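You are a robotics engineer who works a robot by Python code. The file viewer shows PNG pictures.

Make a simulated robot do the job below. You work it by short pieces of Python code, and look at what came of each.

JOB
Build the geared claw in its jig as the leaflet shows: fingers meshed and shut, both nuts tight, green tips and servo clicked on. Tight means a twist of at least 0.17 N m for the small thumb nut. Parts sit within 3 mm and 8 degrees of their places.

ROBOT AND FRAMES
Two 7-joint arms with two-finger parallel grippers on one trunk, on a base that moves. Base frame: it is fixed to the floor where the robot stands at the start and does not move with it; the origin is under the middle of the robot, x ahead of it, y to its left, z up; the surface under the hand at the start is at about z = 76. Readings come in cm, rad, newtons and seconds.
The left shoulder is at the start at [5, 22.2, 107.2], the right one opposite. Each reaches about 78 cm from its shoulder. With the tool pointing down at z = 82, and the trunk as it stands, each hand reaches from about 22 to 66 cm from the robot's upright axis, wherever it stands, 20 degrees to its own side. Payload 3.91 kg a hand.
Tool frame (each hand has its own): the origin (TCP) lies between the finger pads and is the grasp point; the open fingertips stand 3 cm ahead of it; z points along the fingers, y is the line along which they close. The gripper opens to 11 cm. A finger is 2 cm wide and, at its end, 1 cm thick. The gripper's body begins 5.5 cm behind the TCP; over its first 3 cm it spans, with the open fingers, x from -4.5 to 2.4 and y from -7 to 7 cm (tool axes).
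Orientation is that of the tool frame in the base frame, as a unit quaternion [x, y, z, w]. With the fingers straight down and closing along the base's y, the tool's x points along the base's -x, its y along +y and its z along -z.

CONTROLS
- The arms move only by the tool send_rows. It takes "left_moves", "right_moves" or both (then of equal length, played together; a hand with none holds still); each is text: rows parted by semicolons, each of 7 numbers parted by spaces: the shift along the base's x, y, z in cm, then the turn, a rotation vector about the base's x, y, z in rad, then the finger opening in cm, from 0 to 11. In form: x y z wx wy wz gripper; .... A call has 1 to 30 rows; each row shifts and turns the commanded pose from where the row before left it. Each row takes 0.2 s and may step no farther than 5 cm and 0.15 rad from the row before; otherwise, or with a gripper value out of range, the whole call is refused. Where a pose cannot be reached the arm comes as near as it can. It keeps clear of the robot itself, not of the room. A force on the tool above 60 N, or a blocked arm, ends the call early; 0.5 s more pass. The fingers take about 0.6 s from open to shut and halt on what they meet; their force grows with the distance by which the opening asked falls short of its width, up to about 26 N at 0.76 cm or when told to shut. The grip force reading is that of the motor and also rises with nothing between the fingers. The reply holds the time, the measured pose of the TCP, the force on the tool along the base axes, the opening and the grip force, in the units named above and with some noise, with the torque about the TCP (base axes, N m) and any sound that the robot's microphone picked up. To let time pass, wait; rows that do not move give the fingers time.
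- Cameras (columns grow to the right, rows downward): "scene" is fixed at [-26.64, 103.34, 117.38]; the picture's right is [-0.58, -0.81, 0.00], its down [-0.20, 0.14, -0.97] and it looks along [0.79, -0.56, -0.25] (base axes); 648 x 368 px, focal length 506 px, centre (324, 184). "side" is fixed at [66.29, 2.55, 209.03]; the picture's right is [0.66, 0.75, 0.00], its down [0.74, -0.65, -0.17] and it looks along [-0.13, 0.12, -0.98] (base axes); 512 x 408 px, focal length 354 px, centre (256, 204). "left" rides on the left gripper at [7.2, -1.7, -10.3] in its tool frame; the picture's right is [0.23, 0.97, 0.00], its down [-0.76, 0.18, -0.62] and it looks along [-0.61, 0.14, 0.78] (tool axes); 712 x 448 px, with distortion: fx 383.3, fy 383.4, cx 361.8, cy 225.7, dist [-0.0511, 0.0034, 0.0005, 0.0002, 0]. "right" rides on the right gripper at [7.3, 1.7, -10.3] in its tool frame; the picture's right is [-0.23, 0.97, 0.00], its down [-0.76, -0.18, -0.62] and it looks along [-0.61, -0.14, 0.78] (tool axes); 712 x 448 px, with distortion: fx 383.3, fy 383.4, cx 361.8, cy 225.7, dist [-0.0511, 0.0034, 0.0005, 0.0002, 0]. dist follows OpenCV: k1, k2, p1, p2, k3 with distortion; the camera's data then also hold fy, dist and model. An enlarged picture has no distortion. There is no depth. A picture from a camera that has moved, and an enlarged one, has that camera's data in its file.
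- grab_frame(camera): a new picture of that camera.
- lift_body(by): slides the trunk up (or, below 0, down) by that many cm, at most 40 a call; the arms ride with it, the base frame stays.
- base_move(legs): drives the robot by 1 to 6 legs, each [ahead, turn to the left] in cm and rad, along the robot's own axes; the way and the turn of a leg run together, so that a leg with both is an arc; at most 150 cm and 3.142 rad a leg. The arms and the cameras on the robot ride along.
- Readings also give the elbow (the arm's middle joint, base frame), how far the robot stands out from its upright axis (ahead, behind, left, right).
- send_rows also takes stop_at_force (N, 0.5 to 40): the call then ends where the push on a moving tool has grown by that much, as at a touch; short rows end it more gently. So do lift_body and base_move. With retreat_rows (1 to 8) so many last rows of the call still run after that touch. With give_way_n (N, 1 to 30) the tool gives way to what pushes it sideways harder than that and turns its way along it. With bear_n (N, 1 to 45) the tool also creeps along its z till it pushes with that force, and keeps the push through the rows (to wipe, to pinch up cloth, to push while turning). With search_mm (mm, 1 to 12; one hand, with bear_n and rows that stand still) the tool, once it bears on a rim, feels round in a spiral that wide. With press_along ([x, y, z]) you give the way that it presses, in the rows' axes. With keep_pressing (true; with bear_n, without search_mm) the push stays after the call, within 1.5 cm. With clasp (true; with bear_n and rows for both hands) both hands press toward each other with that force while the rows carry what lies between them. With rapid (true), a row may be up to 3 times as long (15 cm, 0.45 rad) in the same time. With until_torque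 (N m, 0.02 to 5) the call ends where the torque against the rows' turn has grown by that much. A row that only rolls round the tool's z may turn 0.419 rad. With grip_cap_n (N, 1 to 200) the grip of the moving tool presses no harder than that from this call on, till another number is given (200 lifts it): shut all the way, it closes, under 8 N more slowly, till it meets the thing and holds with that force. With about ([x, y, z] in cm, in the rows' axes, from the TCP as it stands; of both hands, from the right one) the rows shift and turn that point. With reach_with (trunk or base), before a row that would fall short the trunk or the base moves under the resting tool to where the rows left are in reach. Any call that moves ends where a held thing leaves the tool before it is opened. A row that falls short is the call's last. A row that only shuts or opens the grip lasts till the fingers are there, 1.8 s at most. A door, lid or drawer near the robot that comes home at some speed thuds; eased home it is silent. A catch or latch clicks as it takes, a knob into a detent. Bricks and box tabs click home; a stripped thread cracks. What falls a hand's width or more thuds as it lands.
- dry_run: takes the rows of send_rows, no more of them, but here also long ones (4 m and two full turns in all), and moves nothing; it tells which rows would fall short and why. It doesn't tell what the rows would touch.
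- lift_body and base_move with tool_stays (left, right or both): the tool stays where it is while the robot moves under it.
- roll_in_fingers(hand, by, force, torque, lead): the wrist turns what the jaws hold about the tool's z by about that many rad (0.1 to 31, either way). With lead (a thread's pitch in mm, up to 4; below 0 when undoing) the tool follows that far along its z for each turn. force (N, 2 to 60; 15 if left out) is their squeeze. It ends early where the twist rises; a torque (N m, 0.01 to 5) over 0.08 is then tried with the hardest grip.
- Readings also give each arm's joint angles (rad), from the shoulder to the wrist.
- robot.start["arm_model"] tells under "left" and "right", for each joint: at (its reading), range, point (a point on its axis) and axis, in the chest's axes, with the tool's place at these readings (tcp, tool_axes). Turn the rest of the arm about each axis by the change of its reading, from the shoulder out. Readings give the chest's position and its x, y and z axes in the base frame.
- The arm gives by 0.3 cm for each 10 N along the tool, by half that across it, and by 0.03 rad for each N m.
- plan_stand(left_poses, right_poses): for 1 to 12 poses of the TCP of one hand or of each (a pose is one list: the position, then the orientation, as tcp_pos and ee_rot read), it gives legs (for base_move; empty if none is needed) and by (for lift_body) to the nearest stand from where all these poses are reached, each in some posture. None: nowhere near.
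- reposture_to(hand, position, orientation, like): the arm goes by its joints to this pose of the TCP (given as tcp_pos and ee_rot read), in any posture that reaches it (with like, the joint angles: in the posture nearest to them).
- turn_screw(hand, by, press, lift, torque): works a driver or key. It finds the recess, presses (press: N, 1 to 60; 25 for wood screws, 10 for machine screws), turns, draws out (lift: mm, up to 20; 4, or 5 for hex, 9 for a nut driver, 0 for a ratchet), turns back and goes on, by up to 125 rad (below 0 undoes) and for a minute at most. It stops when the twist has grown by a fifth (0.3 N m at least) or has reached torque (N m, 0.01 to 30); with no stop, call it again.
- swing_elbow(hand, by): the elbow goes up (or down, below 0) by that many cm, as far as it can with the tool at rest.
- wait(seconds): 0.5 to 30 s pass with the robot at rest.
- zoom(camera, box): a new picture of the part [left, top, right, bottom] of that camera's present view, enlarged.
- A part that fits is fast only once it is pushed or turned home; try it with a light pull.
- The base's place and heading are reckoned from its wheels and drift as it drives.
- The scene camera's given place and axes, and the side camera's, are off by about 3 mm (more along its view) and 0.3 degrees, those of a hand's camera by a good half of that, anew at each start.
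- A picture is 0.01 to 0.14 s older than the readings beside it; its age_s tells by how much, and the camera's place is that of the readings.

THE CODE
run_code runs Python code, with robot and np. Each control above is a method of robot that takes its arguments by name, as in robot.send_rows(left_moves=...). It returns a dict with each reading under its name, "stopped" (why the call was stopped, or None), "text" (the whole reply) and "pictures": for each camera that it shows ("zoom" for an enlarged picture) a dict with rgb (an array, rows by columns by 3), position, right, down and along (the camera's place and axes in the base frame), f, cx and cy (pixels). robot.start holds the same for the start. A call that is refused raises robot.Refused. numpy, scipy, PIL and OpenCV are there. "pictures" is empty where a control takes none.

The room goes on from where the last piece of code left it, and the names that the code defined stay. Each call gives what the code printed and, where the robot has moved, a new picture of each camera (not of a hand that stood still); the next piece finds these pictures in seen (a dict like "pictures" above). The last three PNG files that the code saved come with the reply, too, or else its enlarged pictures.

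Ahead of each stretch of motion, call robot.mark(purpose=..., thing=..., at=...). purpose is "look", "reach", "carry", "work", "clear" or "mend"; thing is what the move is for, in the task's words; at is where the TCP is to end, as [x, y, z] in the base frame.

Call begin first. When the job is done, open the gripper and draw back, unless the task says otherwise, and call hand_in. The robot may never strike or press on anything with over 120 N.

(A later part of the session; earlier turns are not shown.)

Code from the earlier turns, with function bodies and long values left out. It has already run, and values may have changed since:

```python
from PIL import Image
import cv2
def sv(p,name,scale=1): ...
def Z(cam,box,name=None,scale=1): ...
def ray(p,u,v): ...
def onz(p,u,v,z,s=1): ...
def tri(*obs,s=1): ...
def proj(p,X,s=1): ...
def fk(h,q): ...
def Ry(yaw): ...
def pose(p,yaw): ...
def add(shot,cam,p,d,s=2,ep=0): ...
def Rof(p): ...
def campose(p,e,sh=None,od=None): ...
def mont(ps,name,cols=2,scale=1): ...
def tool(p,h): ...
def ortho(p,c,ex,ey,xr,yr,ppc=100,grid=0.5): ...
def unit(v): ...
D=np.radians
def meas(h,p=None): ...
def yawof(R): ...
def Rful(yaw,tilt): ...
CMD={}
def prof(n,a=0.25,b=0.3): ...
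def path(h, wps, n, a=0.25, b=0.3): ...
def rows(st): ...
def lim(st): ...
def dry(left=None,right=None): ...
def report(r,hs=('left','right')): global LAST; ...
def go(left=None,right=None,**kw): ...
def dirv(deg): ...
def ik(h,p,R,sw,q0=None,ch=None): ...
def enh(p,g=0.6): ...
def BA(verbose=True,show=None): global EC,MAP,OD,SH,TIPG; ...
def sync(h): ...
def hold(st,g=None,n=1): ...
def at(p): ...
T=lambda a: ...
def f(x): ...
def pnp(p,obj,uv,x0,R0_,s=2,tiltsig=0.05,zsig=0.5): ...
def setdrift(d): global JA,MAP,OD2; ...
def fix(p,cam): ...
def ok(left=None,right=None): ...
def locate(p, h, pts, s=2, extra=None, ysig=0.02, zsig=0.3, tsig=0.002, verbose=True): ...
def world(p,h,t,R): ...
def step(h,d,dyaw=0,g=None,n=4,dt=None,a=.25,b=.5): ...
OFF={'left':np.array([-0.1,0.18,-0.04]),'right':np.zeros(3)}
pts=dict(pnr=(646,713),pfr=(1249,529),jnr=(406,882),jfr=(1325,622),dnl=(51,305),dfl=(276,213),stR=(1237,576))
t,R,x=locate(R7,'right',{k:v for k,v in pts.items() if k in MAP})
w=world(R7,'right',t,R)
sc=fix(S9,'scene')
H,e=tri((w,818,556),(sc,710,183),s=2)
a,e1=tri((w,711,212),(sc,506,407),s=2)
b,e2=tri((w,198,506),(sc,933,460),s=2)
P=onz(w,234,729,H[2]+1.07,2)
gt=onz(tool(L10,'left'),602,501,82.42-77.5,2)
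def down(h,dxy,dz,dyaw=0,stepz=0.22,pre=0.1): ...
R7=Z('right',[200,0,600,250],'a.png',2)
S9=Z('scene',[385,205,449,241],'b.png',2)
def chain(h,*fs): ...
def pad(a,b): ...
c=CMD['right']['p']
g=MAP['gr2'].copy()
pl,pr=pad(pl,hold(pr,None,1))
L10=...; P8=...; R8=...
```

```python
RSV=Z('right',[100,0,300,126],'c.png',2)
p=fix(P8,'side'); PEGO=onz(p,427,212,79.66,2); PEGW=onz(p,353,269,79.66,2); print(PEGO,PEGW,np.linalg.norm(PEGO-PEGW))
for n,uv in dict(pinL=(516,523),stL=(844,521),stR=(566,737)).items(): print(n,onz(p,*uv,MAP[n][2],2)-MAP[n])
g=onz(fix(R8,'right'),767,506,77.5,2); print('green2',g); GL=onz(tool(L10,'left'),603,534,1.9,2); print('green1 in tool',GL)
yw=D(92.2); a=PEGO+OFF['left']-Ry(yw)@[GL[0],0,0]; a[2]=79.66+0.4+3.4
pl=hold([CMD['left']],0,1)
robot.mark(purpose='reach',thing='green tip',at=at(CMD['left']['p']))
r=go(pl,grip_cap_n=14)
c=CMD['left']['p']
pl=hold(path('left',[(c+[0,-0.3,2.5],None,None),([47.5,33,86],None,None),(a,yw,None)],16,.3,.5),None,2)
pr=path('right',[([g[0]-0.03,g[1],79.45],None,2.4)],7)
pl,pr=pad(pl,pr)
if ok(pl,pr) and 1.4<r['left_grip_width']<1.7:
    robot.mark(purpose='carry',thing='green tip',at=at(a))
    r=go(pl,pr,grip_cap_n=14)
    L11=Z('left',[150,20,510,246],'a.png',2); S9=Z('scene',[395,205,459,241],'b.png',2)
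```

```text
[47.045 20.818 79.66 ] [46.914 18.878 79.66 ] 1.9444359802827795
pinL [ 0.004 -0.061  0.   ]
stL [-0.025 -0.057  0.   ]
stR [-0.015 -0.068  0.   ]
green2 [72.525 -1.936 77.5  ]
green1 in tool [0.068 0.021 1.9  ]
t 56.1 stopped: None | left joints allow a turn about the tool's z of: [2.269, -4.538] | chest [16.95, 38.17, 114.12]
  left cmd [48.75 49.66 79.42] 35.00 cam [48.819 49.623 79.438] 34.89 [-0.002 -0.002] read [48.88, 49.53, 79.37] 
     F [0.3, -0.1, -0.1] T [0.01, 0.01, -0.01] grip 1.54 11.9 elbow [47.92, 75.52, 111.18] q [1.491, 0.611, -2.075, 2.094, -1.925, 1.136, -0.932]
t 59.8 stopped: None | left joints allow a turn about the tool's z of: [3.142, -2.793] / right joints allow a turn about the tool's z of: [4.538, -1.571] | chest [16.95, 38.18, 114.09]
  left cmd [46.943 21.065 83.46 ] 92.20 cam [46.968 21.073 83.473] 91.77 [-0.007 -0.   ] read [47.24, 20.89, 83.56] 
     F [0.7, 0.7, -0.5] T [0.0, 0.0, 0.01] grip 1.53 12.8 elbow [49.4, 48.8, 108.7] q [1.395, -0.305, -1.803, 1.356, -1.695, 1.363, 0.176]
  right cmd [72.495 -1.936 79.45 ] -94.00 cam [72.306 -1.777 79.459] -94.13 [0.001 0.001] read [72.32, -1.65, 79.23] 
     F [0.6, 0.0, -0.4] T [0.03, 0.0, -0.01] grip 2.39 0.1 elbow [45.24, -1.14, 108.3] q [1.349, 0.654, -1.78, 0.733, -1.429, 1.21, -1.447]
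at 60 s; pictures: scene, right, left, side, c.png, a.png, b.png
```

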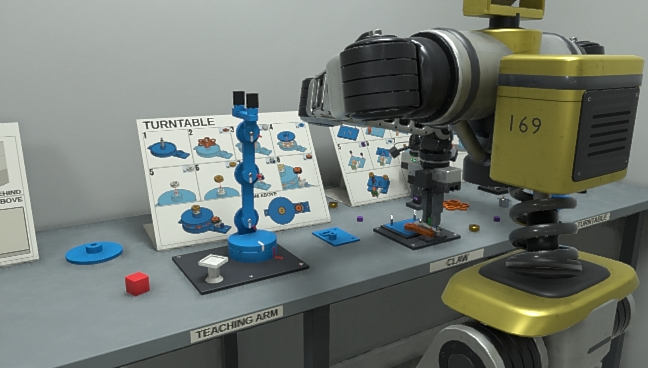

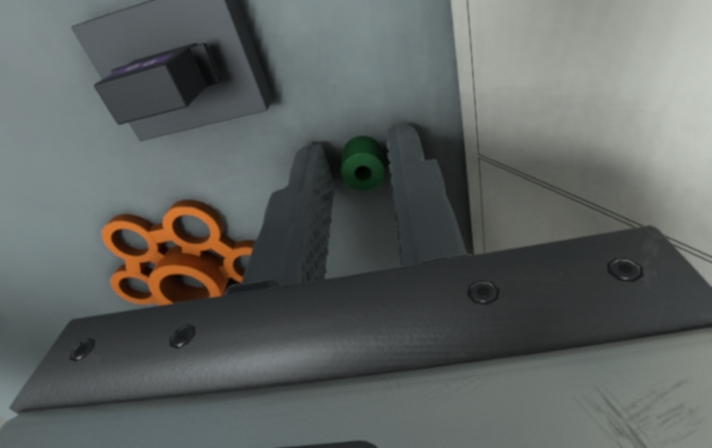

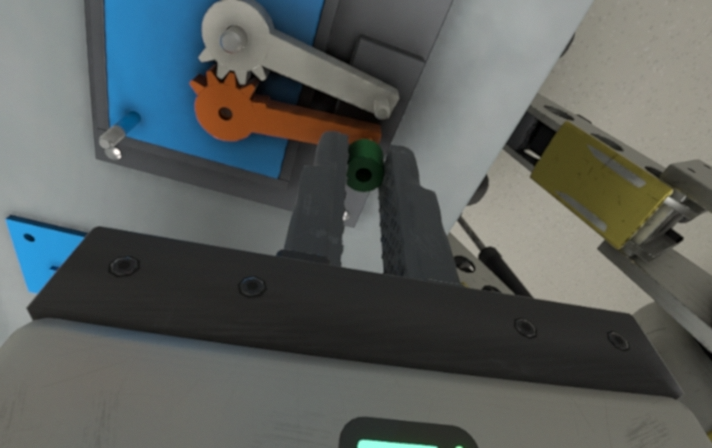

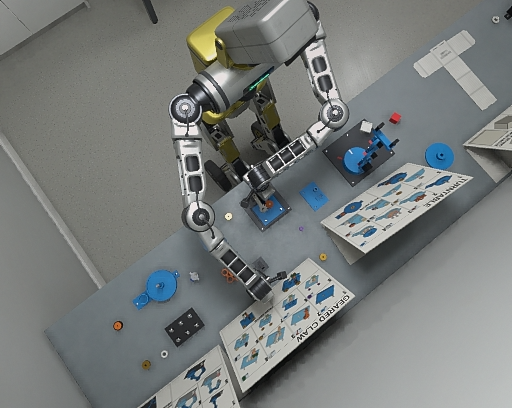

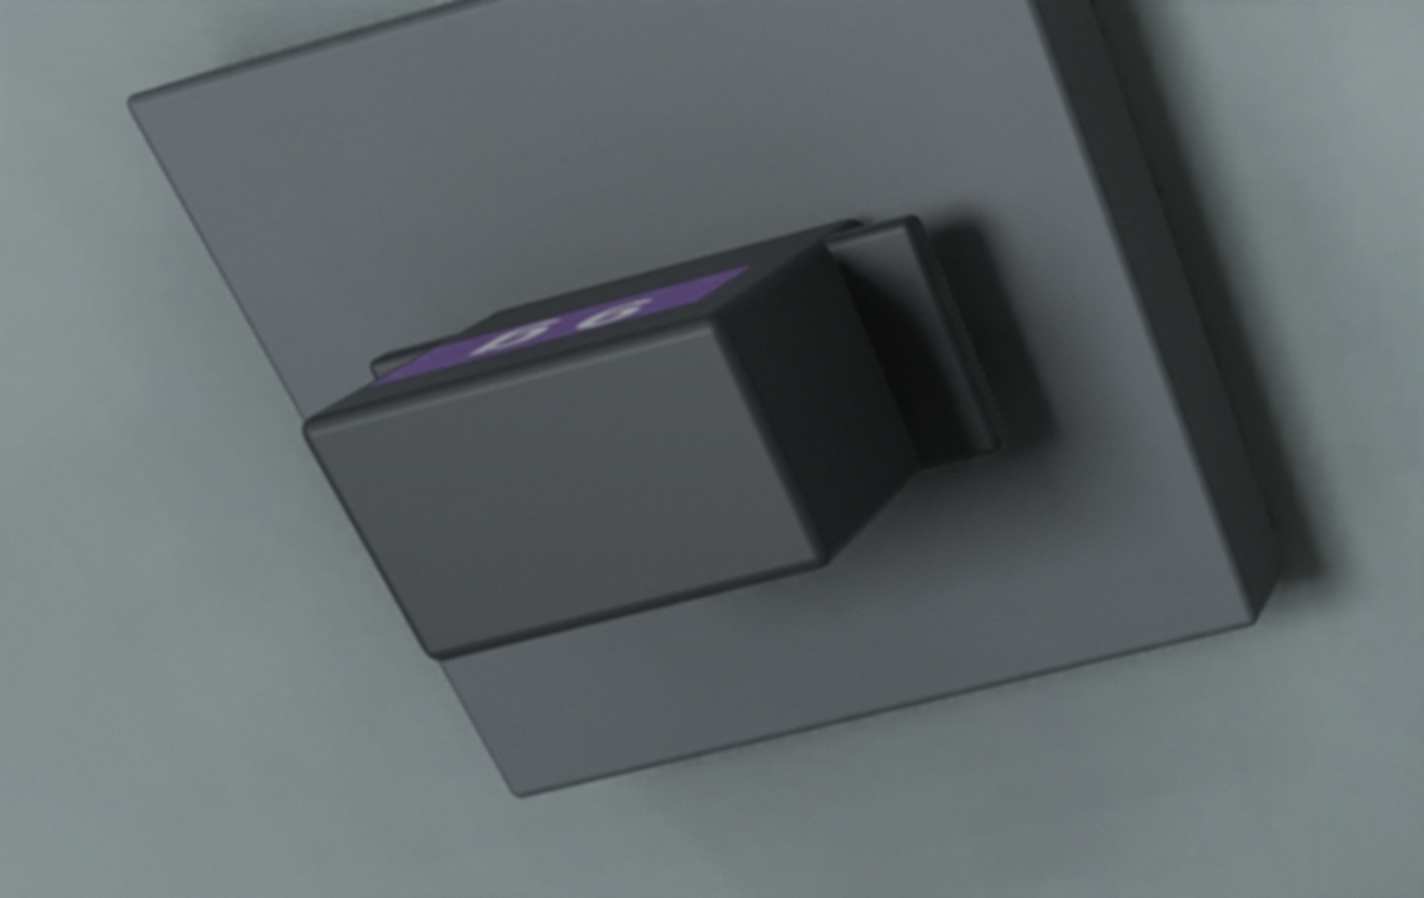

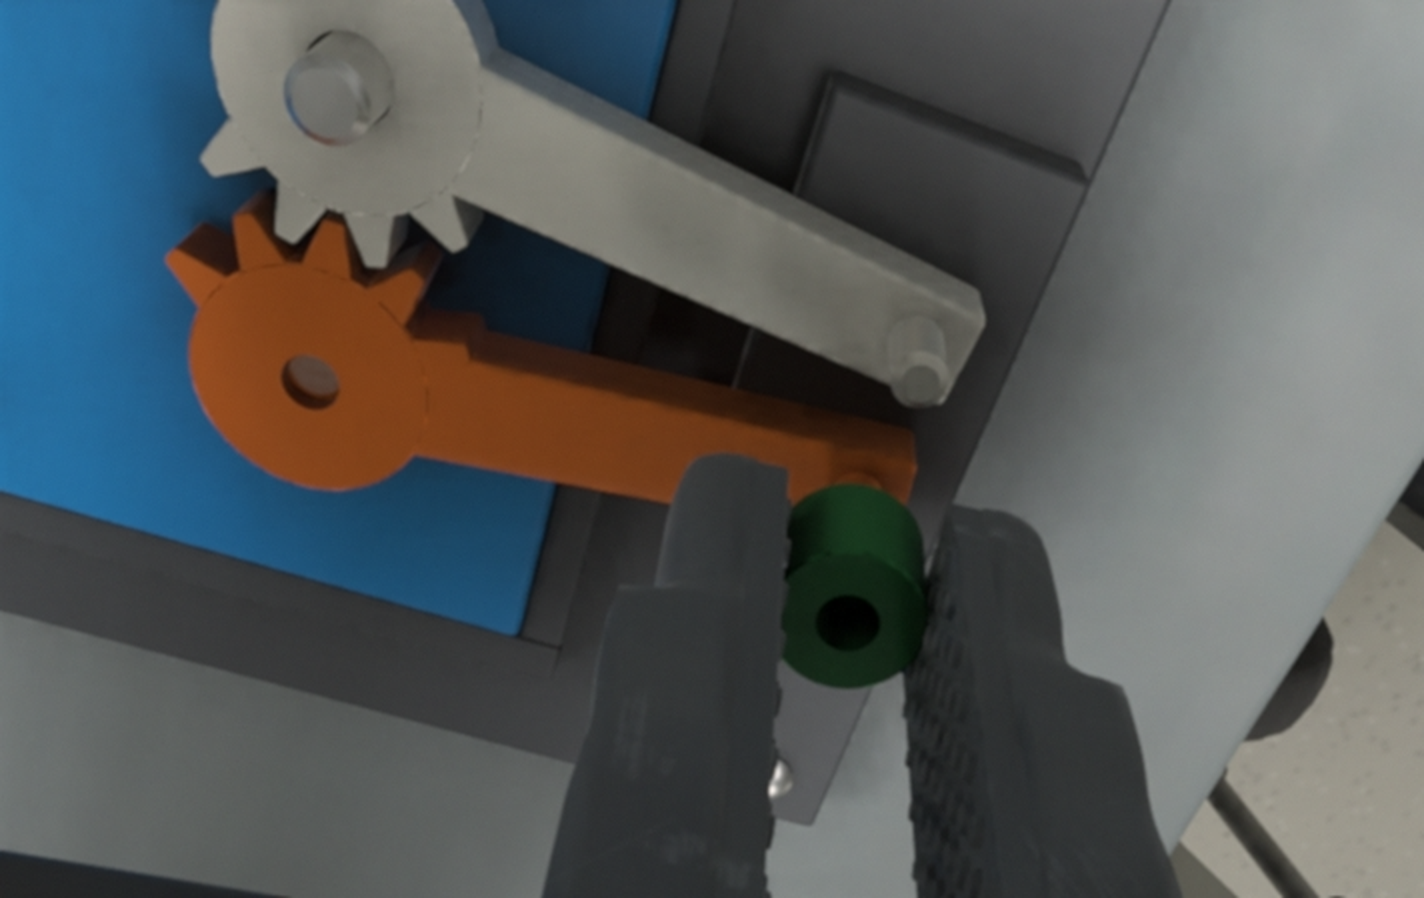

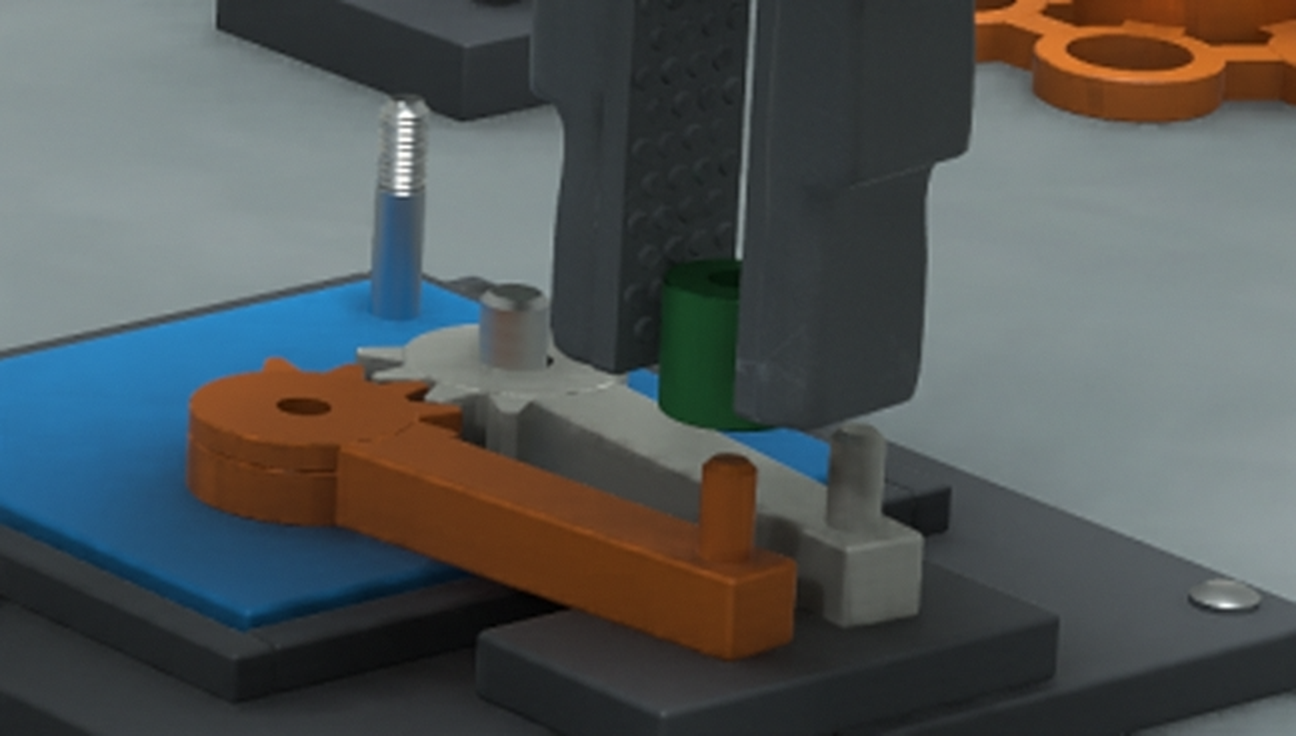

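```python
MAP['pegO']=PEGO; MAP['pegW']=PEGW
p=fix(P8,'side')
for n,uv in dict(pinL=(516,523),stL=(844,521),stR=(566,737),pnl=(671,247),pnr=(313,524),pfl=(913,550)).items(): MAP[n]=onz(p,*uv,MAP[n][2],2)
MAP['oh']=onz(p,636,434,78.58,2)
t,R,x=locate(L11,'left',dict(pinL=(324,102),oh=(311,382),pegW=(920,385),pnl=(519,636),dfr=(832,82),dnr=(1087,183),jnl=(813,826)))
w=world(L11,'left',t,R); sc=fix(S9,'scene')
print('peg in scene',proj(sc,[PEGO,PEGW],2),'obs (730,458) (857,429)', 'px/cm',np.linalg.norm(np.diff(proj(sc,[PEGO,PEGO+[-.746,-.666,0]],2),axis=0)))
H,e=tri((w,848,623),(sc,735,278),s=2); print(H,e,'in tool',R.T@(H-t),'to peg',PEGO-H-1.5*R[:,2])
print('bar end corner',onz(w,917,467,78.57,2),onz(p,391,219,78.57,2))
```

```text
locate: off [ 0.246 -0.339  0.134] [ 0.061 -0.007 -0.157] res [-2.2 -0.3 -0.9 -0.1  0.1 -5.1 -0.3  0.1  2.3  7.6  1.3 -1.5 -0.2 -1.   0.4  0.5 -0.1 -0.1]
peg in scene [[728.261 460.035]
 [857.07  429.406]] obs (730,458) (857,429) px/cm 93.07952585813892
[47.213 20.704 81.703] [0.006356713122699035, 0.006356713122691775] in tool [ 0.032 -0.011  1.904] to peg [-0.159  0.112 -0.543]
bar end corner [46.461 20.318 78.57 ] [46.486 20.323 78.57 ]
at 60 s; pictures: none, as the robot has not moved
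```

```python
def circ(c,r,n=60): a=np.linspace(0,2*np.pi,n); return np.array(c)+r*np.stack([np.cos(a),np.sin(a),0*a],1)
def over(p,curves,name,s=2,g=0.7):
    im=np.array(Image.fromarray(enh(p,g)).resize((p['rgb'].shape[1]*s,p['rgb'].shape[0]*s),Image.LANCZOS))
    for X,col in curves:
        for u,v in proj(p,X,s): cv2.circle(im,(int(u),int(v)),1,col,-1)
    Image.fromarray(im).save(name)
Lz=Z('left',[300,80,470,200]); wz=world(Lz,'left',t,R)
zz=lambda P,z: np.array([P[0],P[1],z])
over(wz,[(circ(zz(PEGO,78.57),0.3,30),(255,255,0)),(circ(zz(PEGW,78.57),0.3,30),(255,255,0)),(circ(PEGW,0.19,20),(255,0,0)),(circ(H,0.8),(255,0,255)),(circ(H+1.5*R[:,2],0.8),(255,0,255))],'a.png')
```

```text
at 60 s; pictures: a.png
```

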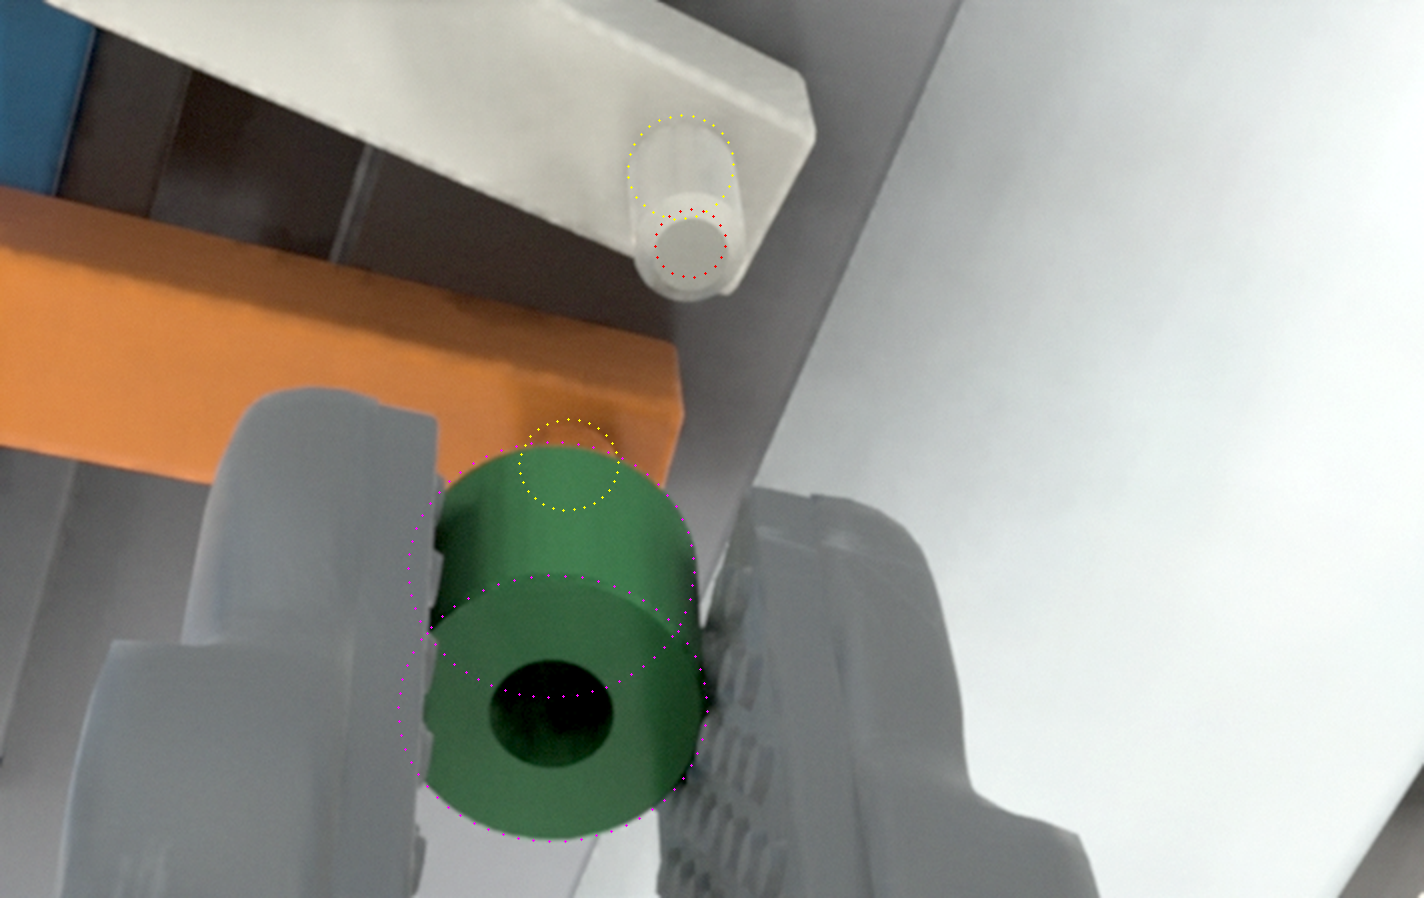

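```python
pl=down('left',[-0.15,0.11],2.25,pre=0.12); pl=pl[:2]+[pl[1]]+pl[2:]
robot.mark(purpose='work',thing='green tip',at=at(pl[-1]['p']+[0,0,.6]))
r=go(hold(pl,None,1),stop_at_force=14)
L11=Z('left',[300,80,470,200],'a.png',2); S9=Z('scene',[395,205,459,241],'b.png',2)
```

```text
t 62.6 stopped: None | left joints allow a turn about the tool's z of: [3.142, -3.142] / heard: snap | chest [16.9, 38.2, 114.1]
  left cmd [46.793 21.175 81.21 ] 92.20 cam [46.836 21.204 81.728] 91.73 [-0.004 -0.004] read [47.16, 21.0, 81.78] 
     F [-1.2, 0.3, 10.6] T [0.0, -0.01, 0.02] grip 1.53 13.0 elbow [49.16, 48.81, 107.88] q [1.361, -0.307, -1.836, 1.342, -1.721, 1.332, 0.173]
at 63 s; pictures: scene, left, side, a.png, b.png
```

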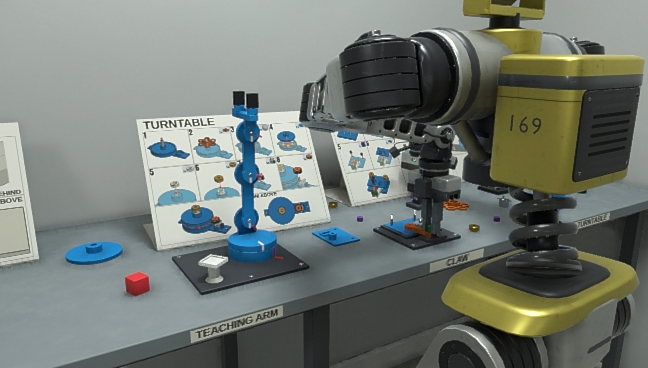

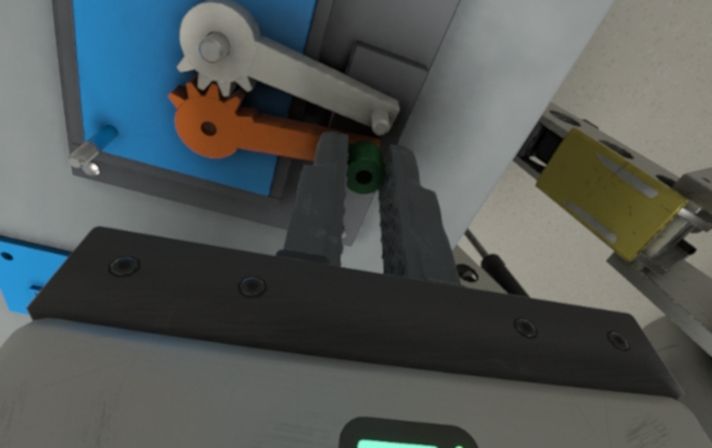

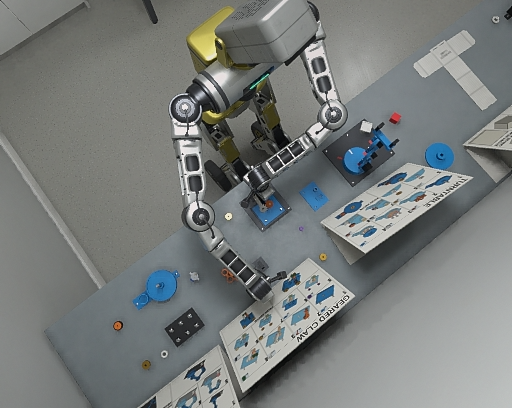

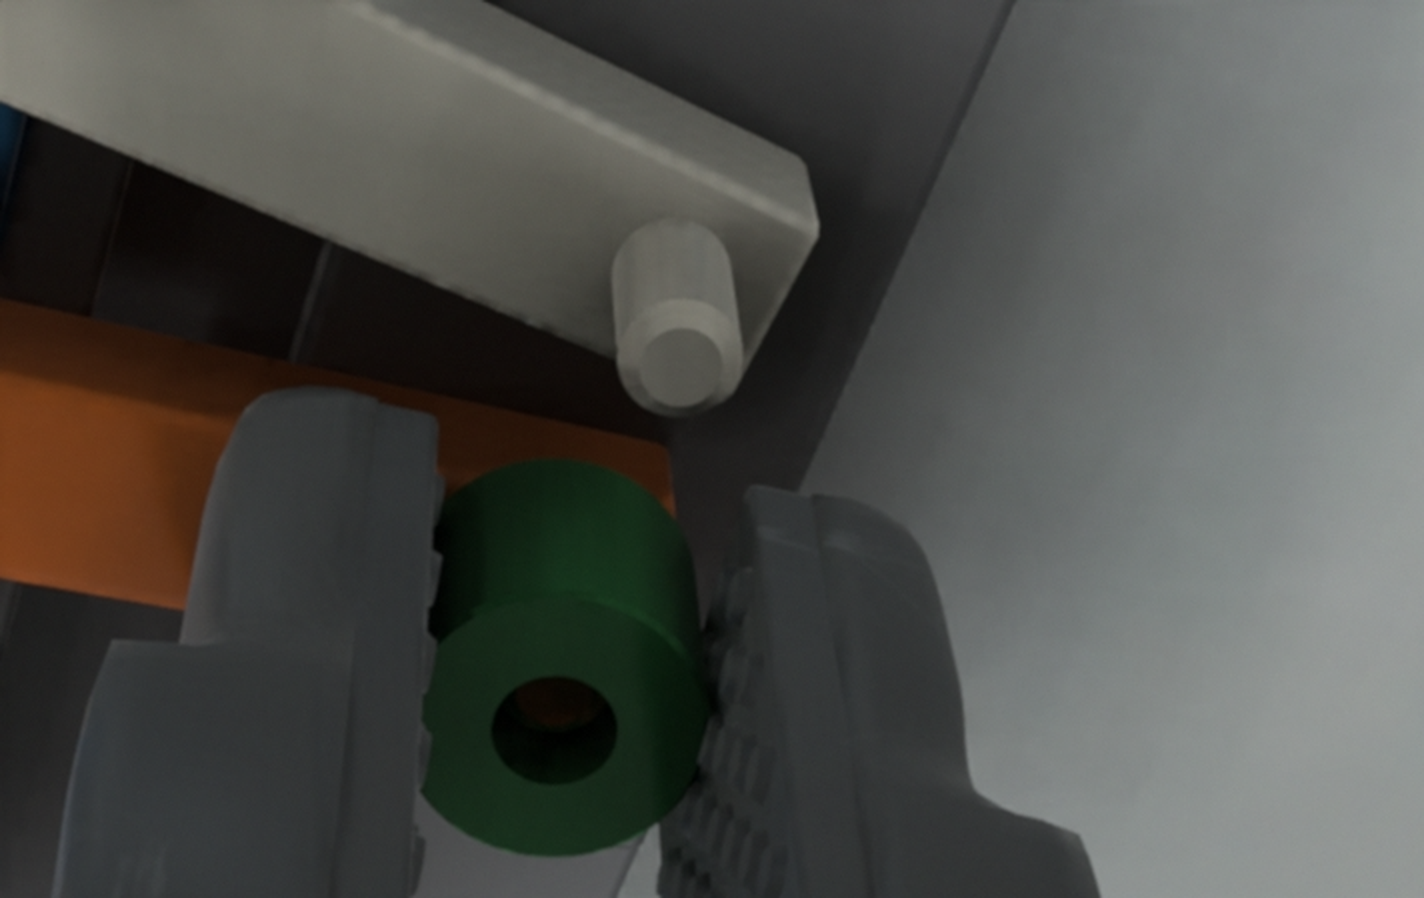

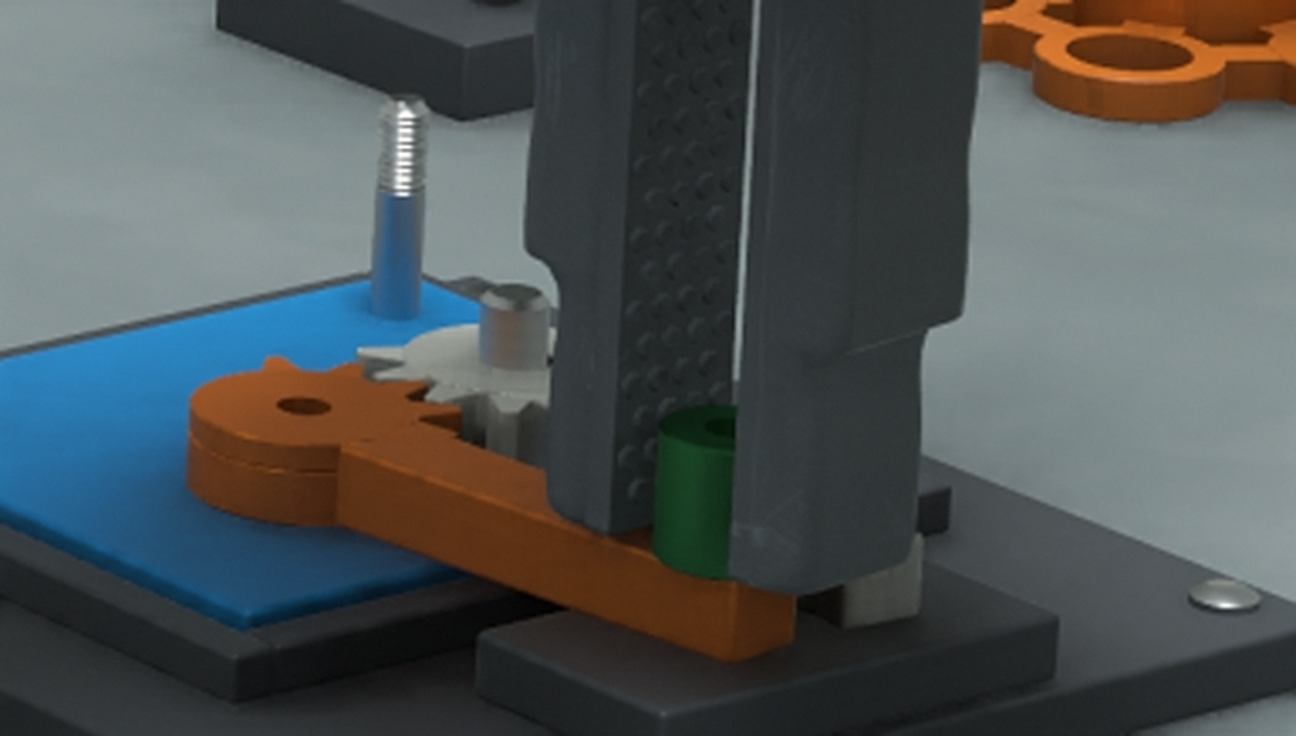

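```python
R8=Z('right',[250,100,450,226],'c.png',2)
pl=hold(step('left',[0,0,0.68],n=3),None,1)
pr=step('right',[0.08,-0.06,0.05],n=2); pr=hold(hold(pr,None,1),0,1)
robot.mark(purpose='work',thing='green tip',at=at(pl[-1]['p']))
r=go(pl,pr,grip_cap_n=14)
S9=Z('scene',[395,205,459,241],'b.png',2); R9=Z('right',[250,100,450,226],'a.png',2)
```

```text
t 64.3 stopped: None | left joints allow a turn about the tool's z of: [3.142, -2.793] / right joints allow a turn about the tool's z of: [4.538, -1.396] | chest [16.96, 38.17, 114.09]
  left cmd [46.793 21.175 81.89 ] 92.20 cam [46.857 21.072 81.966] 92.25 [-0.002 -0.002] read [47.02, 21.1, 81.88] 
     F [0.2, 0.2, -0.5] T [0.01, -0.01, -0.01] grip 1.55 12.8 elbow [49.13, 48.89, 107.61] q [1.367, -0.305, -1.831, 1.349, -1.717, 1.335, 0.187]
  right cmd [72.575 -1.996 79.5  ] -94.00 cam [72.382 -1.816 79.417] -94.09 [0.001 0.001] read [72.5, -1.85, 79.34] 
     F [-0.1, 0.1, -0.3] T [0.01, -0.04, 0.01] grip 1.53 12.0 elbow [45.41, -1.06, 108.02] q [1.349, 0.648, -1.778, 0.717, -1.428, 1.213, -1.457]
at 64 s; pictures: scene, right, side, c.png, b.png, a.png
```

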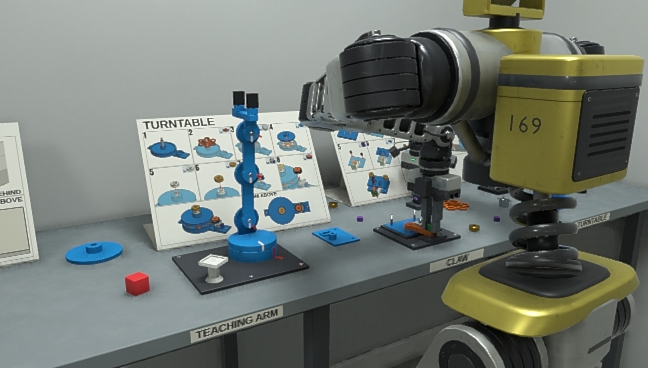

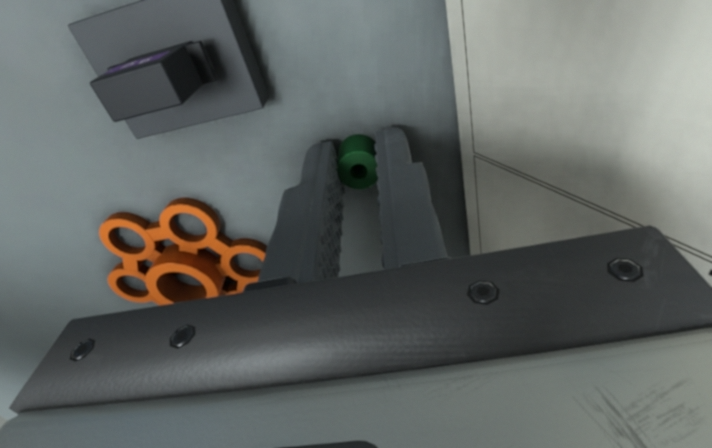

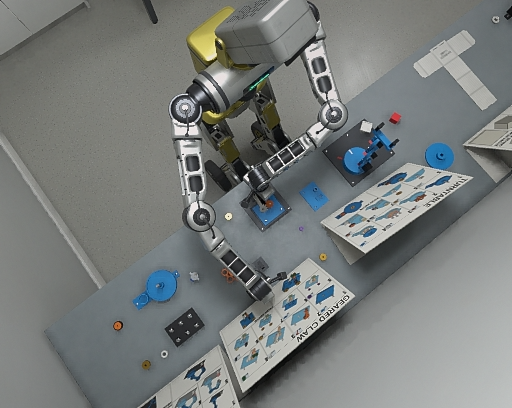

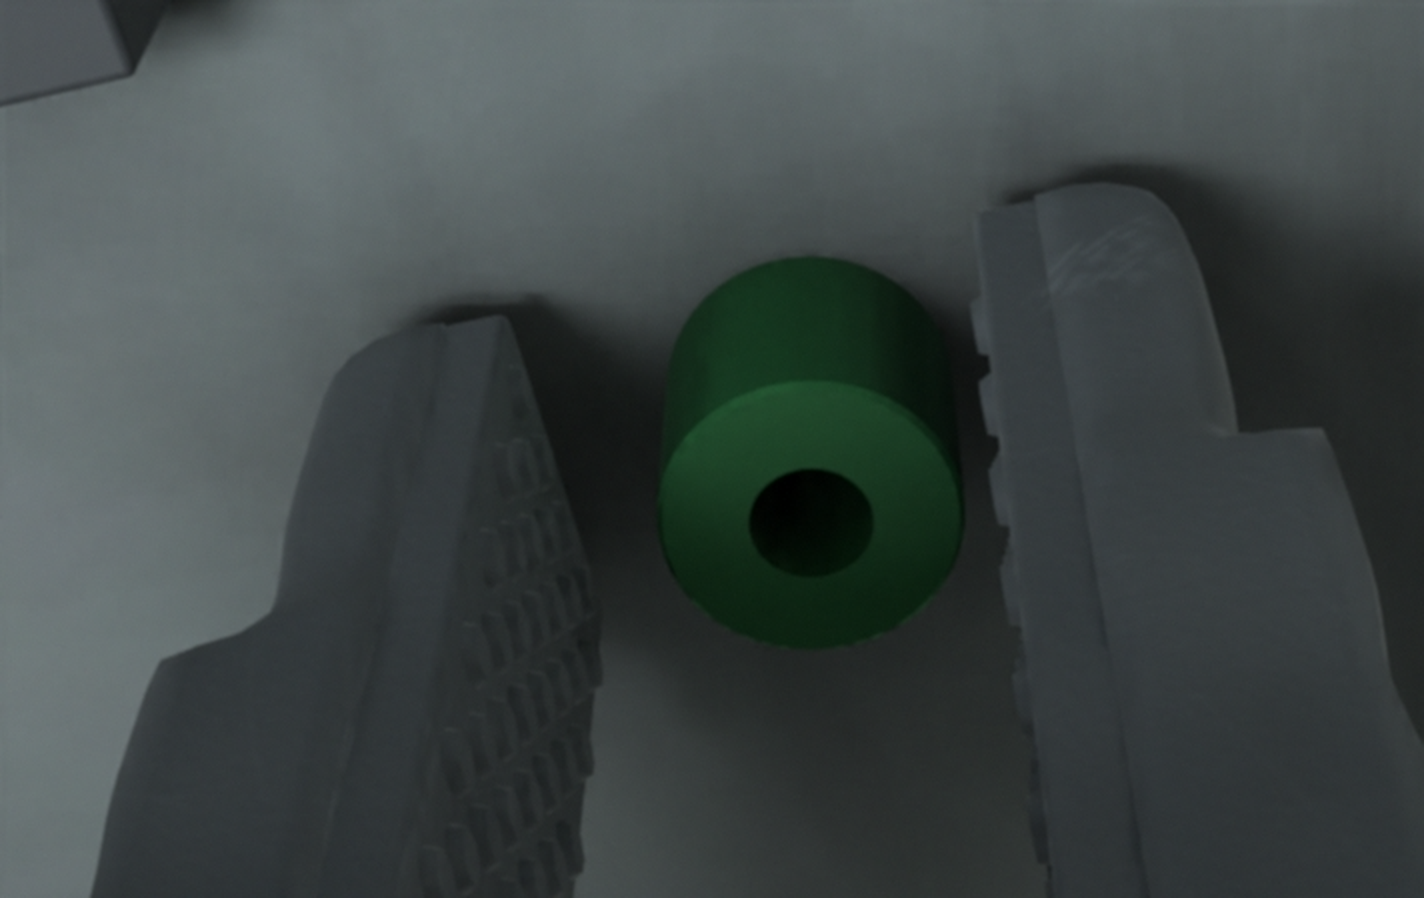

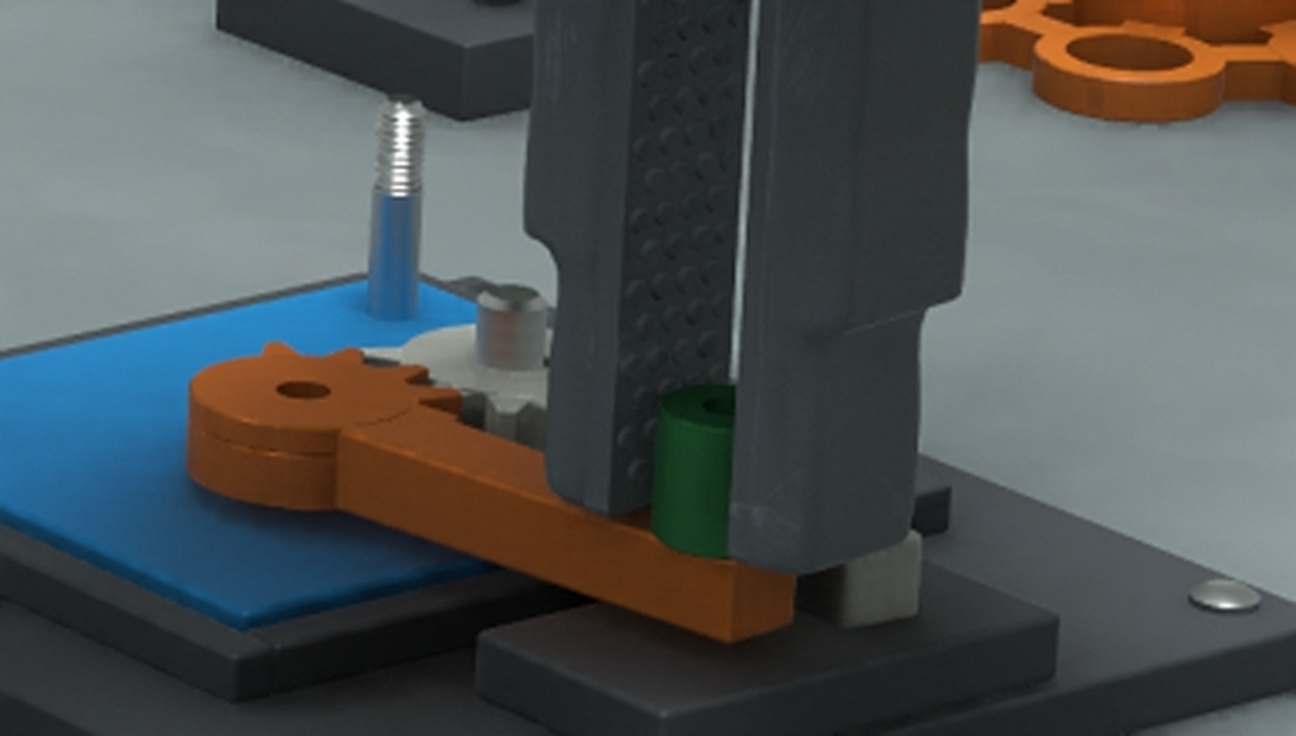

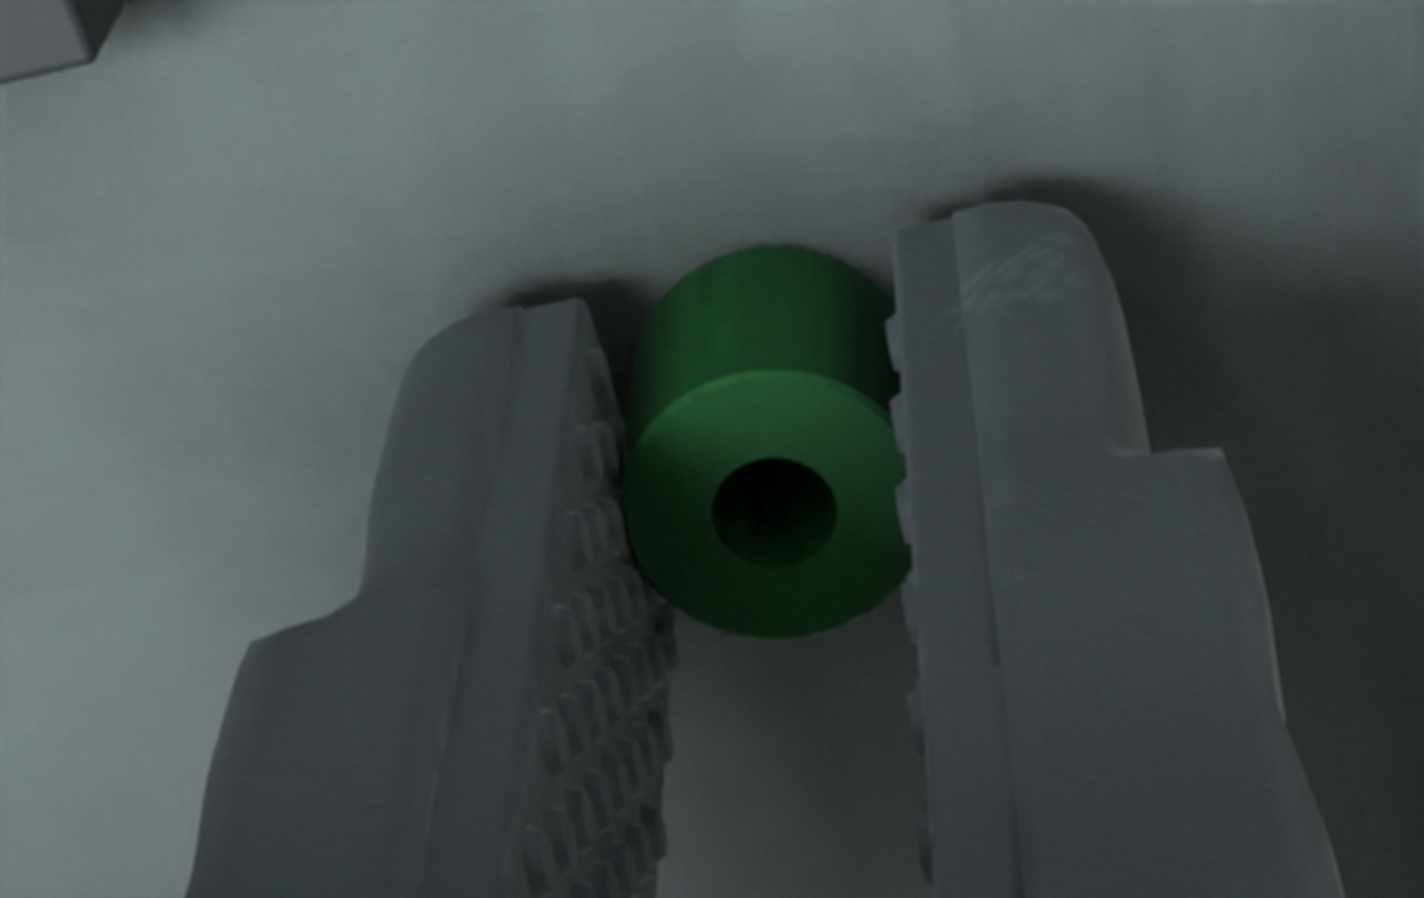

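```python
pl=hold(hold(step('left',[0,0,-0.2],n=2),None,1),2.6,1)
robot.mark(purpose='clear',thing='green tip',at=[46,60,89])
r=go(pl)
GR=onz(tool(R9,'right'),775,512,1.93,2); print(GR)
c=CMD['left']['p']
pl=path('left',[(c+[0,0,3.2],None,None),([46.5,35,88.5],None,None),([46,60,89],None,None)],17,.3,.3)
c=CMD['right']['p']; yw=D(-94.2); b=PEGW-Ry(yw)@[GR[0],0,0]+[0.03,0.0,0]; b[2]=79.66+0.55+3.43
pr=path('right',[(c+[-0.3,0,3],None,None),([61,8,87],None,None),([48.5,17.2,85.6],None,None),(b,yw,None)],18,.3,.55); pr=hold([pr[0]]*2+pr,None,2)
pl,pr=pad(pl,pr)
if ok(pl,pr):
    robot.mark(purpose='carry',thing='second green tip (right hand); the left hand draws clear',at=at(b))
    r=go(pl,pr)
    R10=Z('right',[260,0,660,250],'a.png',2); S9=Z('scene',[395,205,459,241],'b.png',2)
```

```text
t 65.5 stopped: None | left joints allow a turn about the tool's z of: [3.142, -2.793] | chest [16.95, 38.17, 114.09]
  left cmd [46.793 21.175 81.69 ] 92.20 cam [46.792 21.061 81.805] 92.26 [-0.001 -0.003] read [46.91, 21.12, 81.87] 
     F [0.1, -0.4, -0.1] T [-0.02, 0.0, -0.02] grip 2.61 0.1 elbow [49.13, 48.89, 107.61] q [1.365, -0.305, -1.834, 1.353, -1.721, 1.333, 0.19]
[0.084 0.009 1.93 ]
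t 70.0 stopped: None | left joints allow a turn about the tool's z of: [2.793, -3.142] / right joints allow a turn about the tool's z of: [3.142, -2.967] | chest [16.97, 38.24, 113.94]
  left cmd [46. 60. 89.] 92.20 cam [46.114 60.089 89.033] 92.30 [-0.003 -0.002] read [46.24, 59.82, 89.07] 
     F [-0.4, 0.3, 0.0] T [0.01, -0.01, 0.0] grip 2.61 0.0 elbow [36.68, 86.56, 114.07] q [1.623, 1.154, -1.895, 2.412, -1.763, 1.372, -0.237]
  right cmd [46.937 18.794 83.64 ] -94.20 cam [46.827 18.902 83.632] -94.06 [0.001 0.002] read [46.8, 19.01, 83.53] 
     F [-0.8, 0.4, -0.3] T [-0.01, -0.01, -0.05] grip 1.52 11.8 elbow [39.97, -7.44, 111.66] q [1.496, 0.941, -1.96, 2.285, -1.911, 1.265, -0.115]
at 70 s; pictures: scene, right, left, side, a.png, b.png
```

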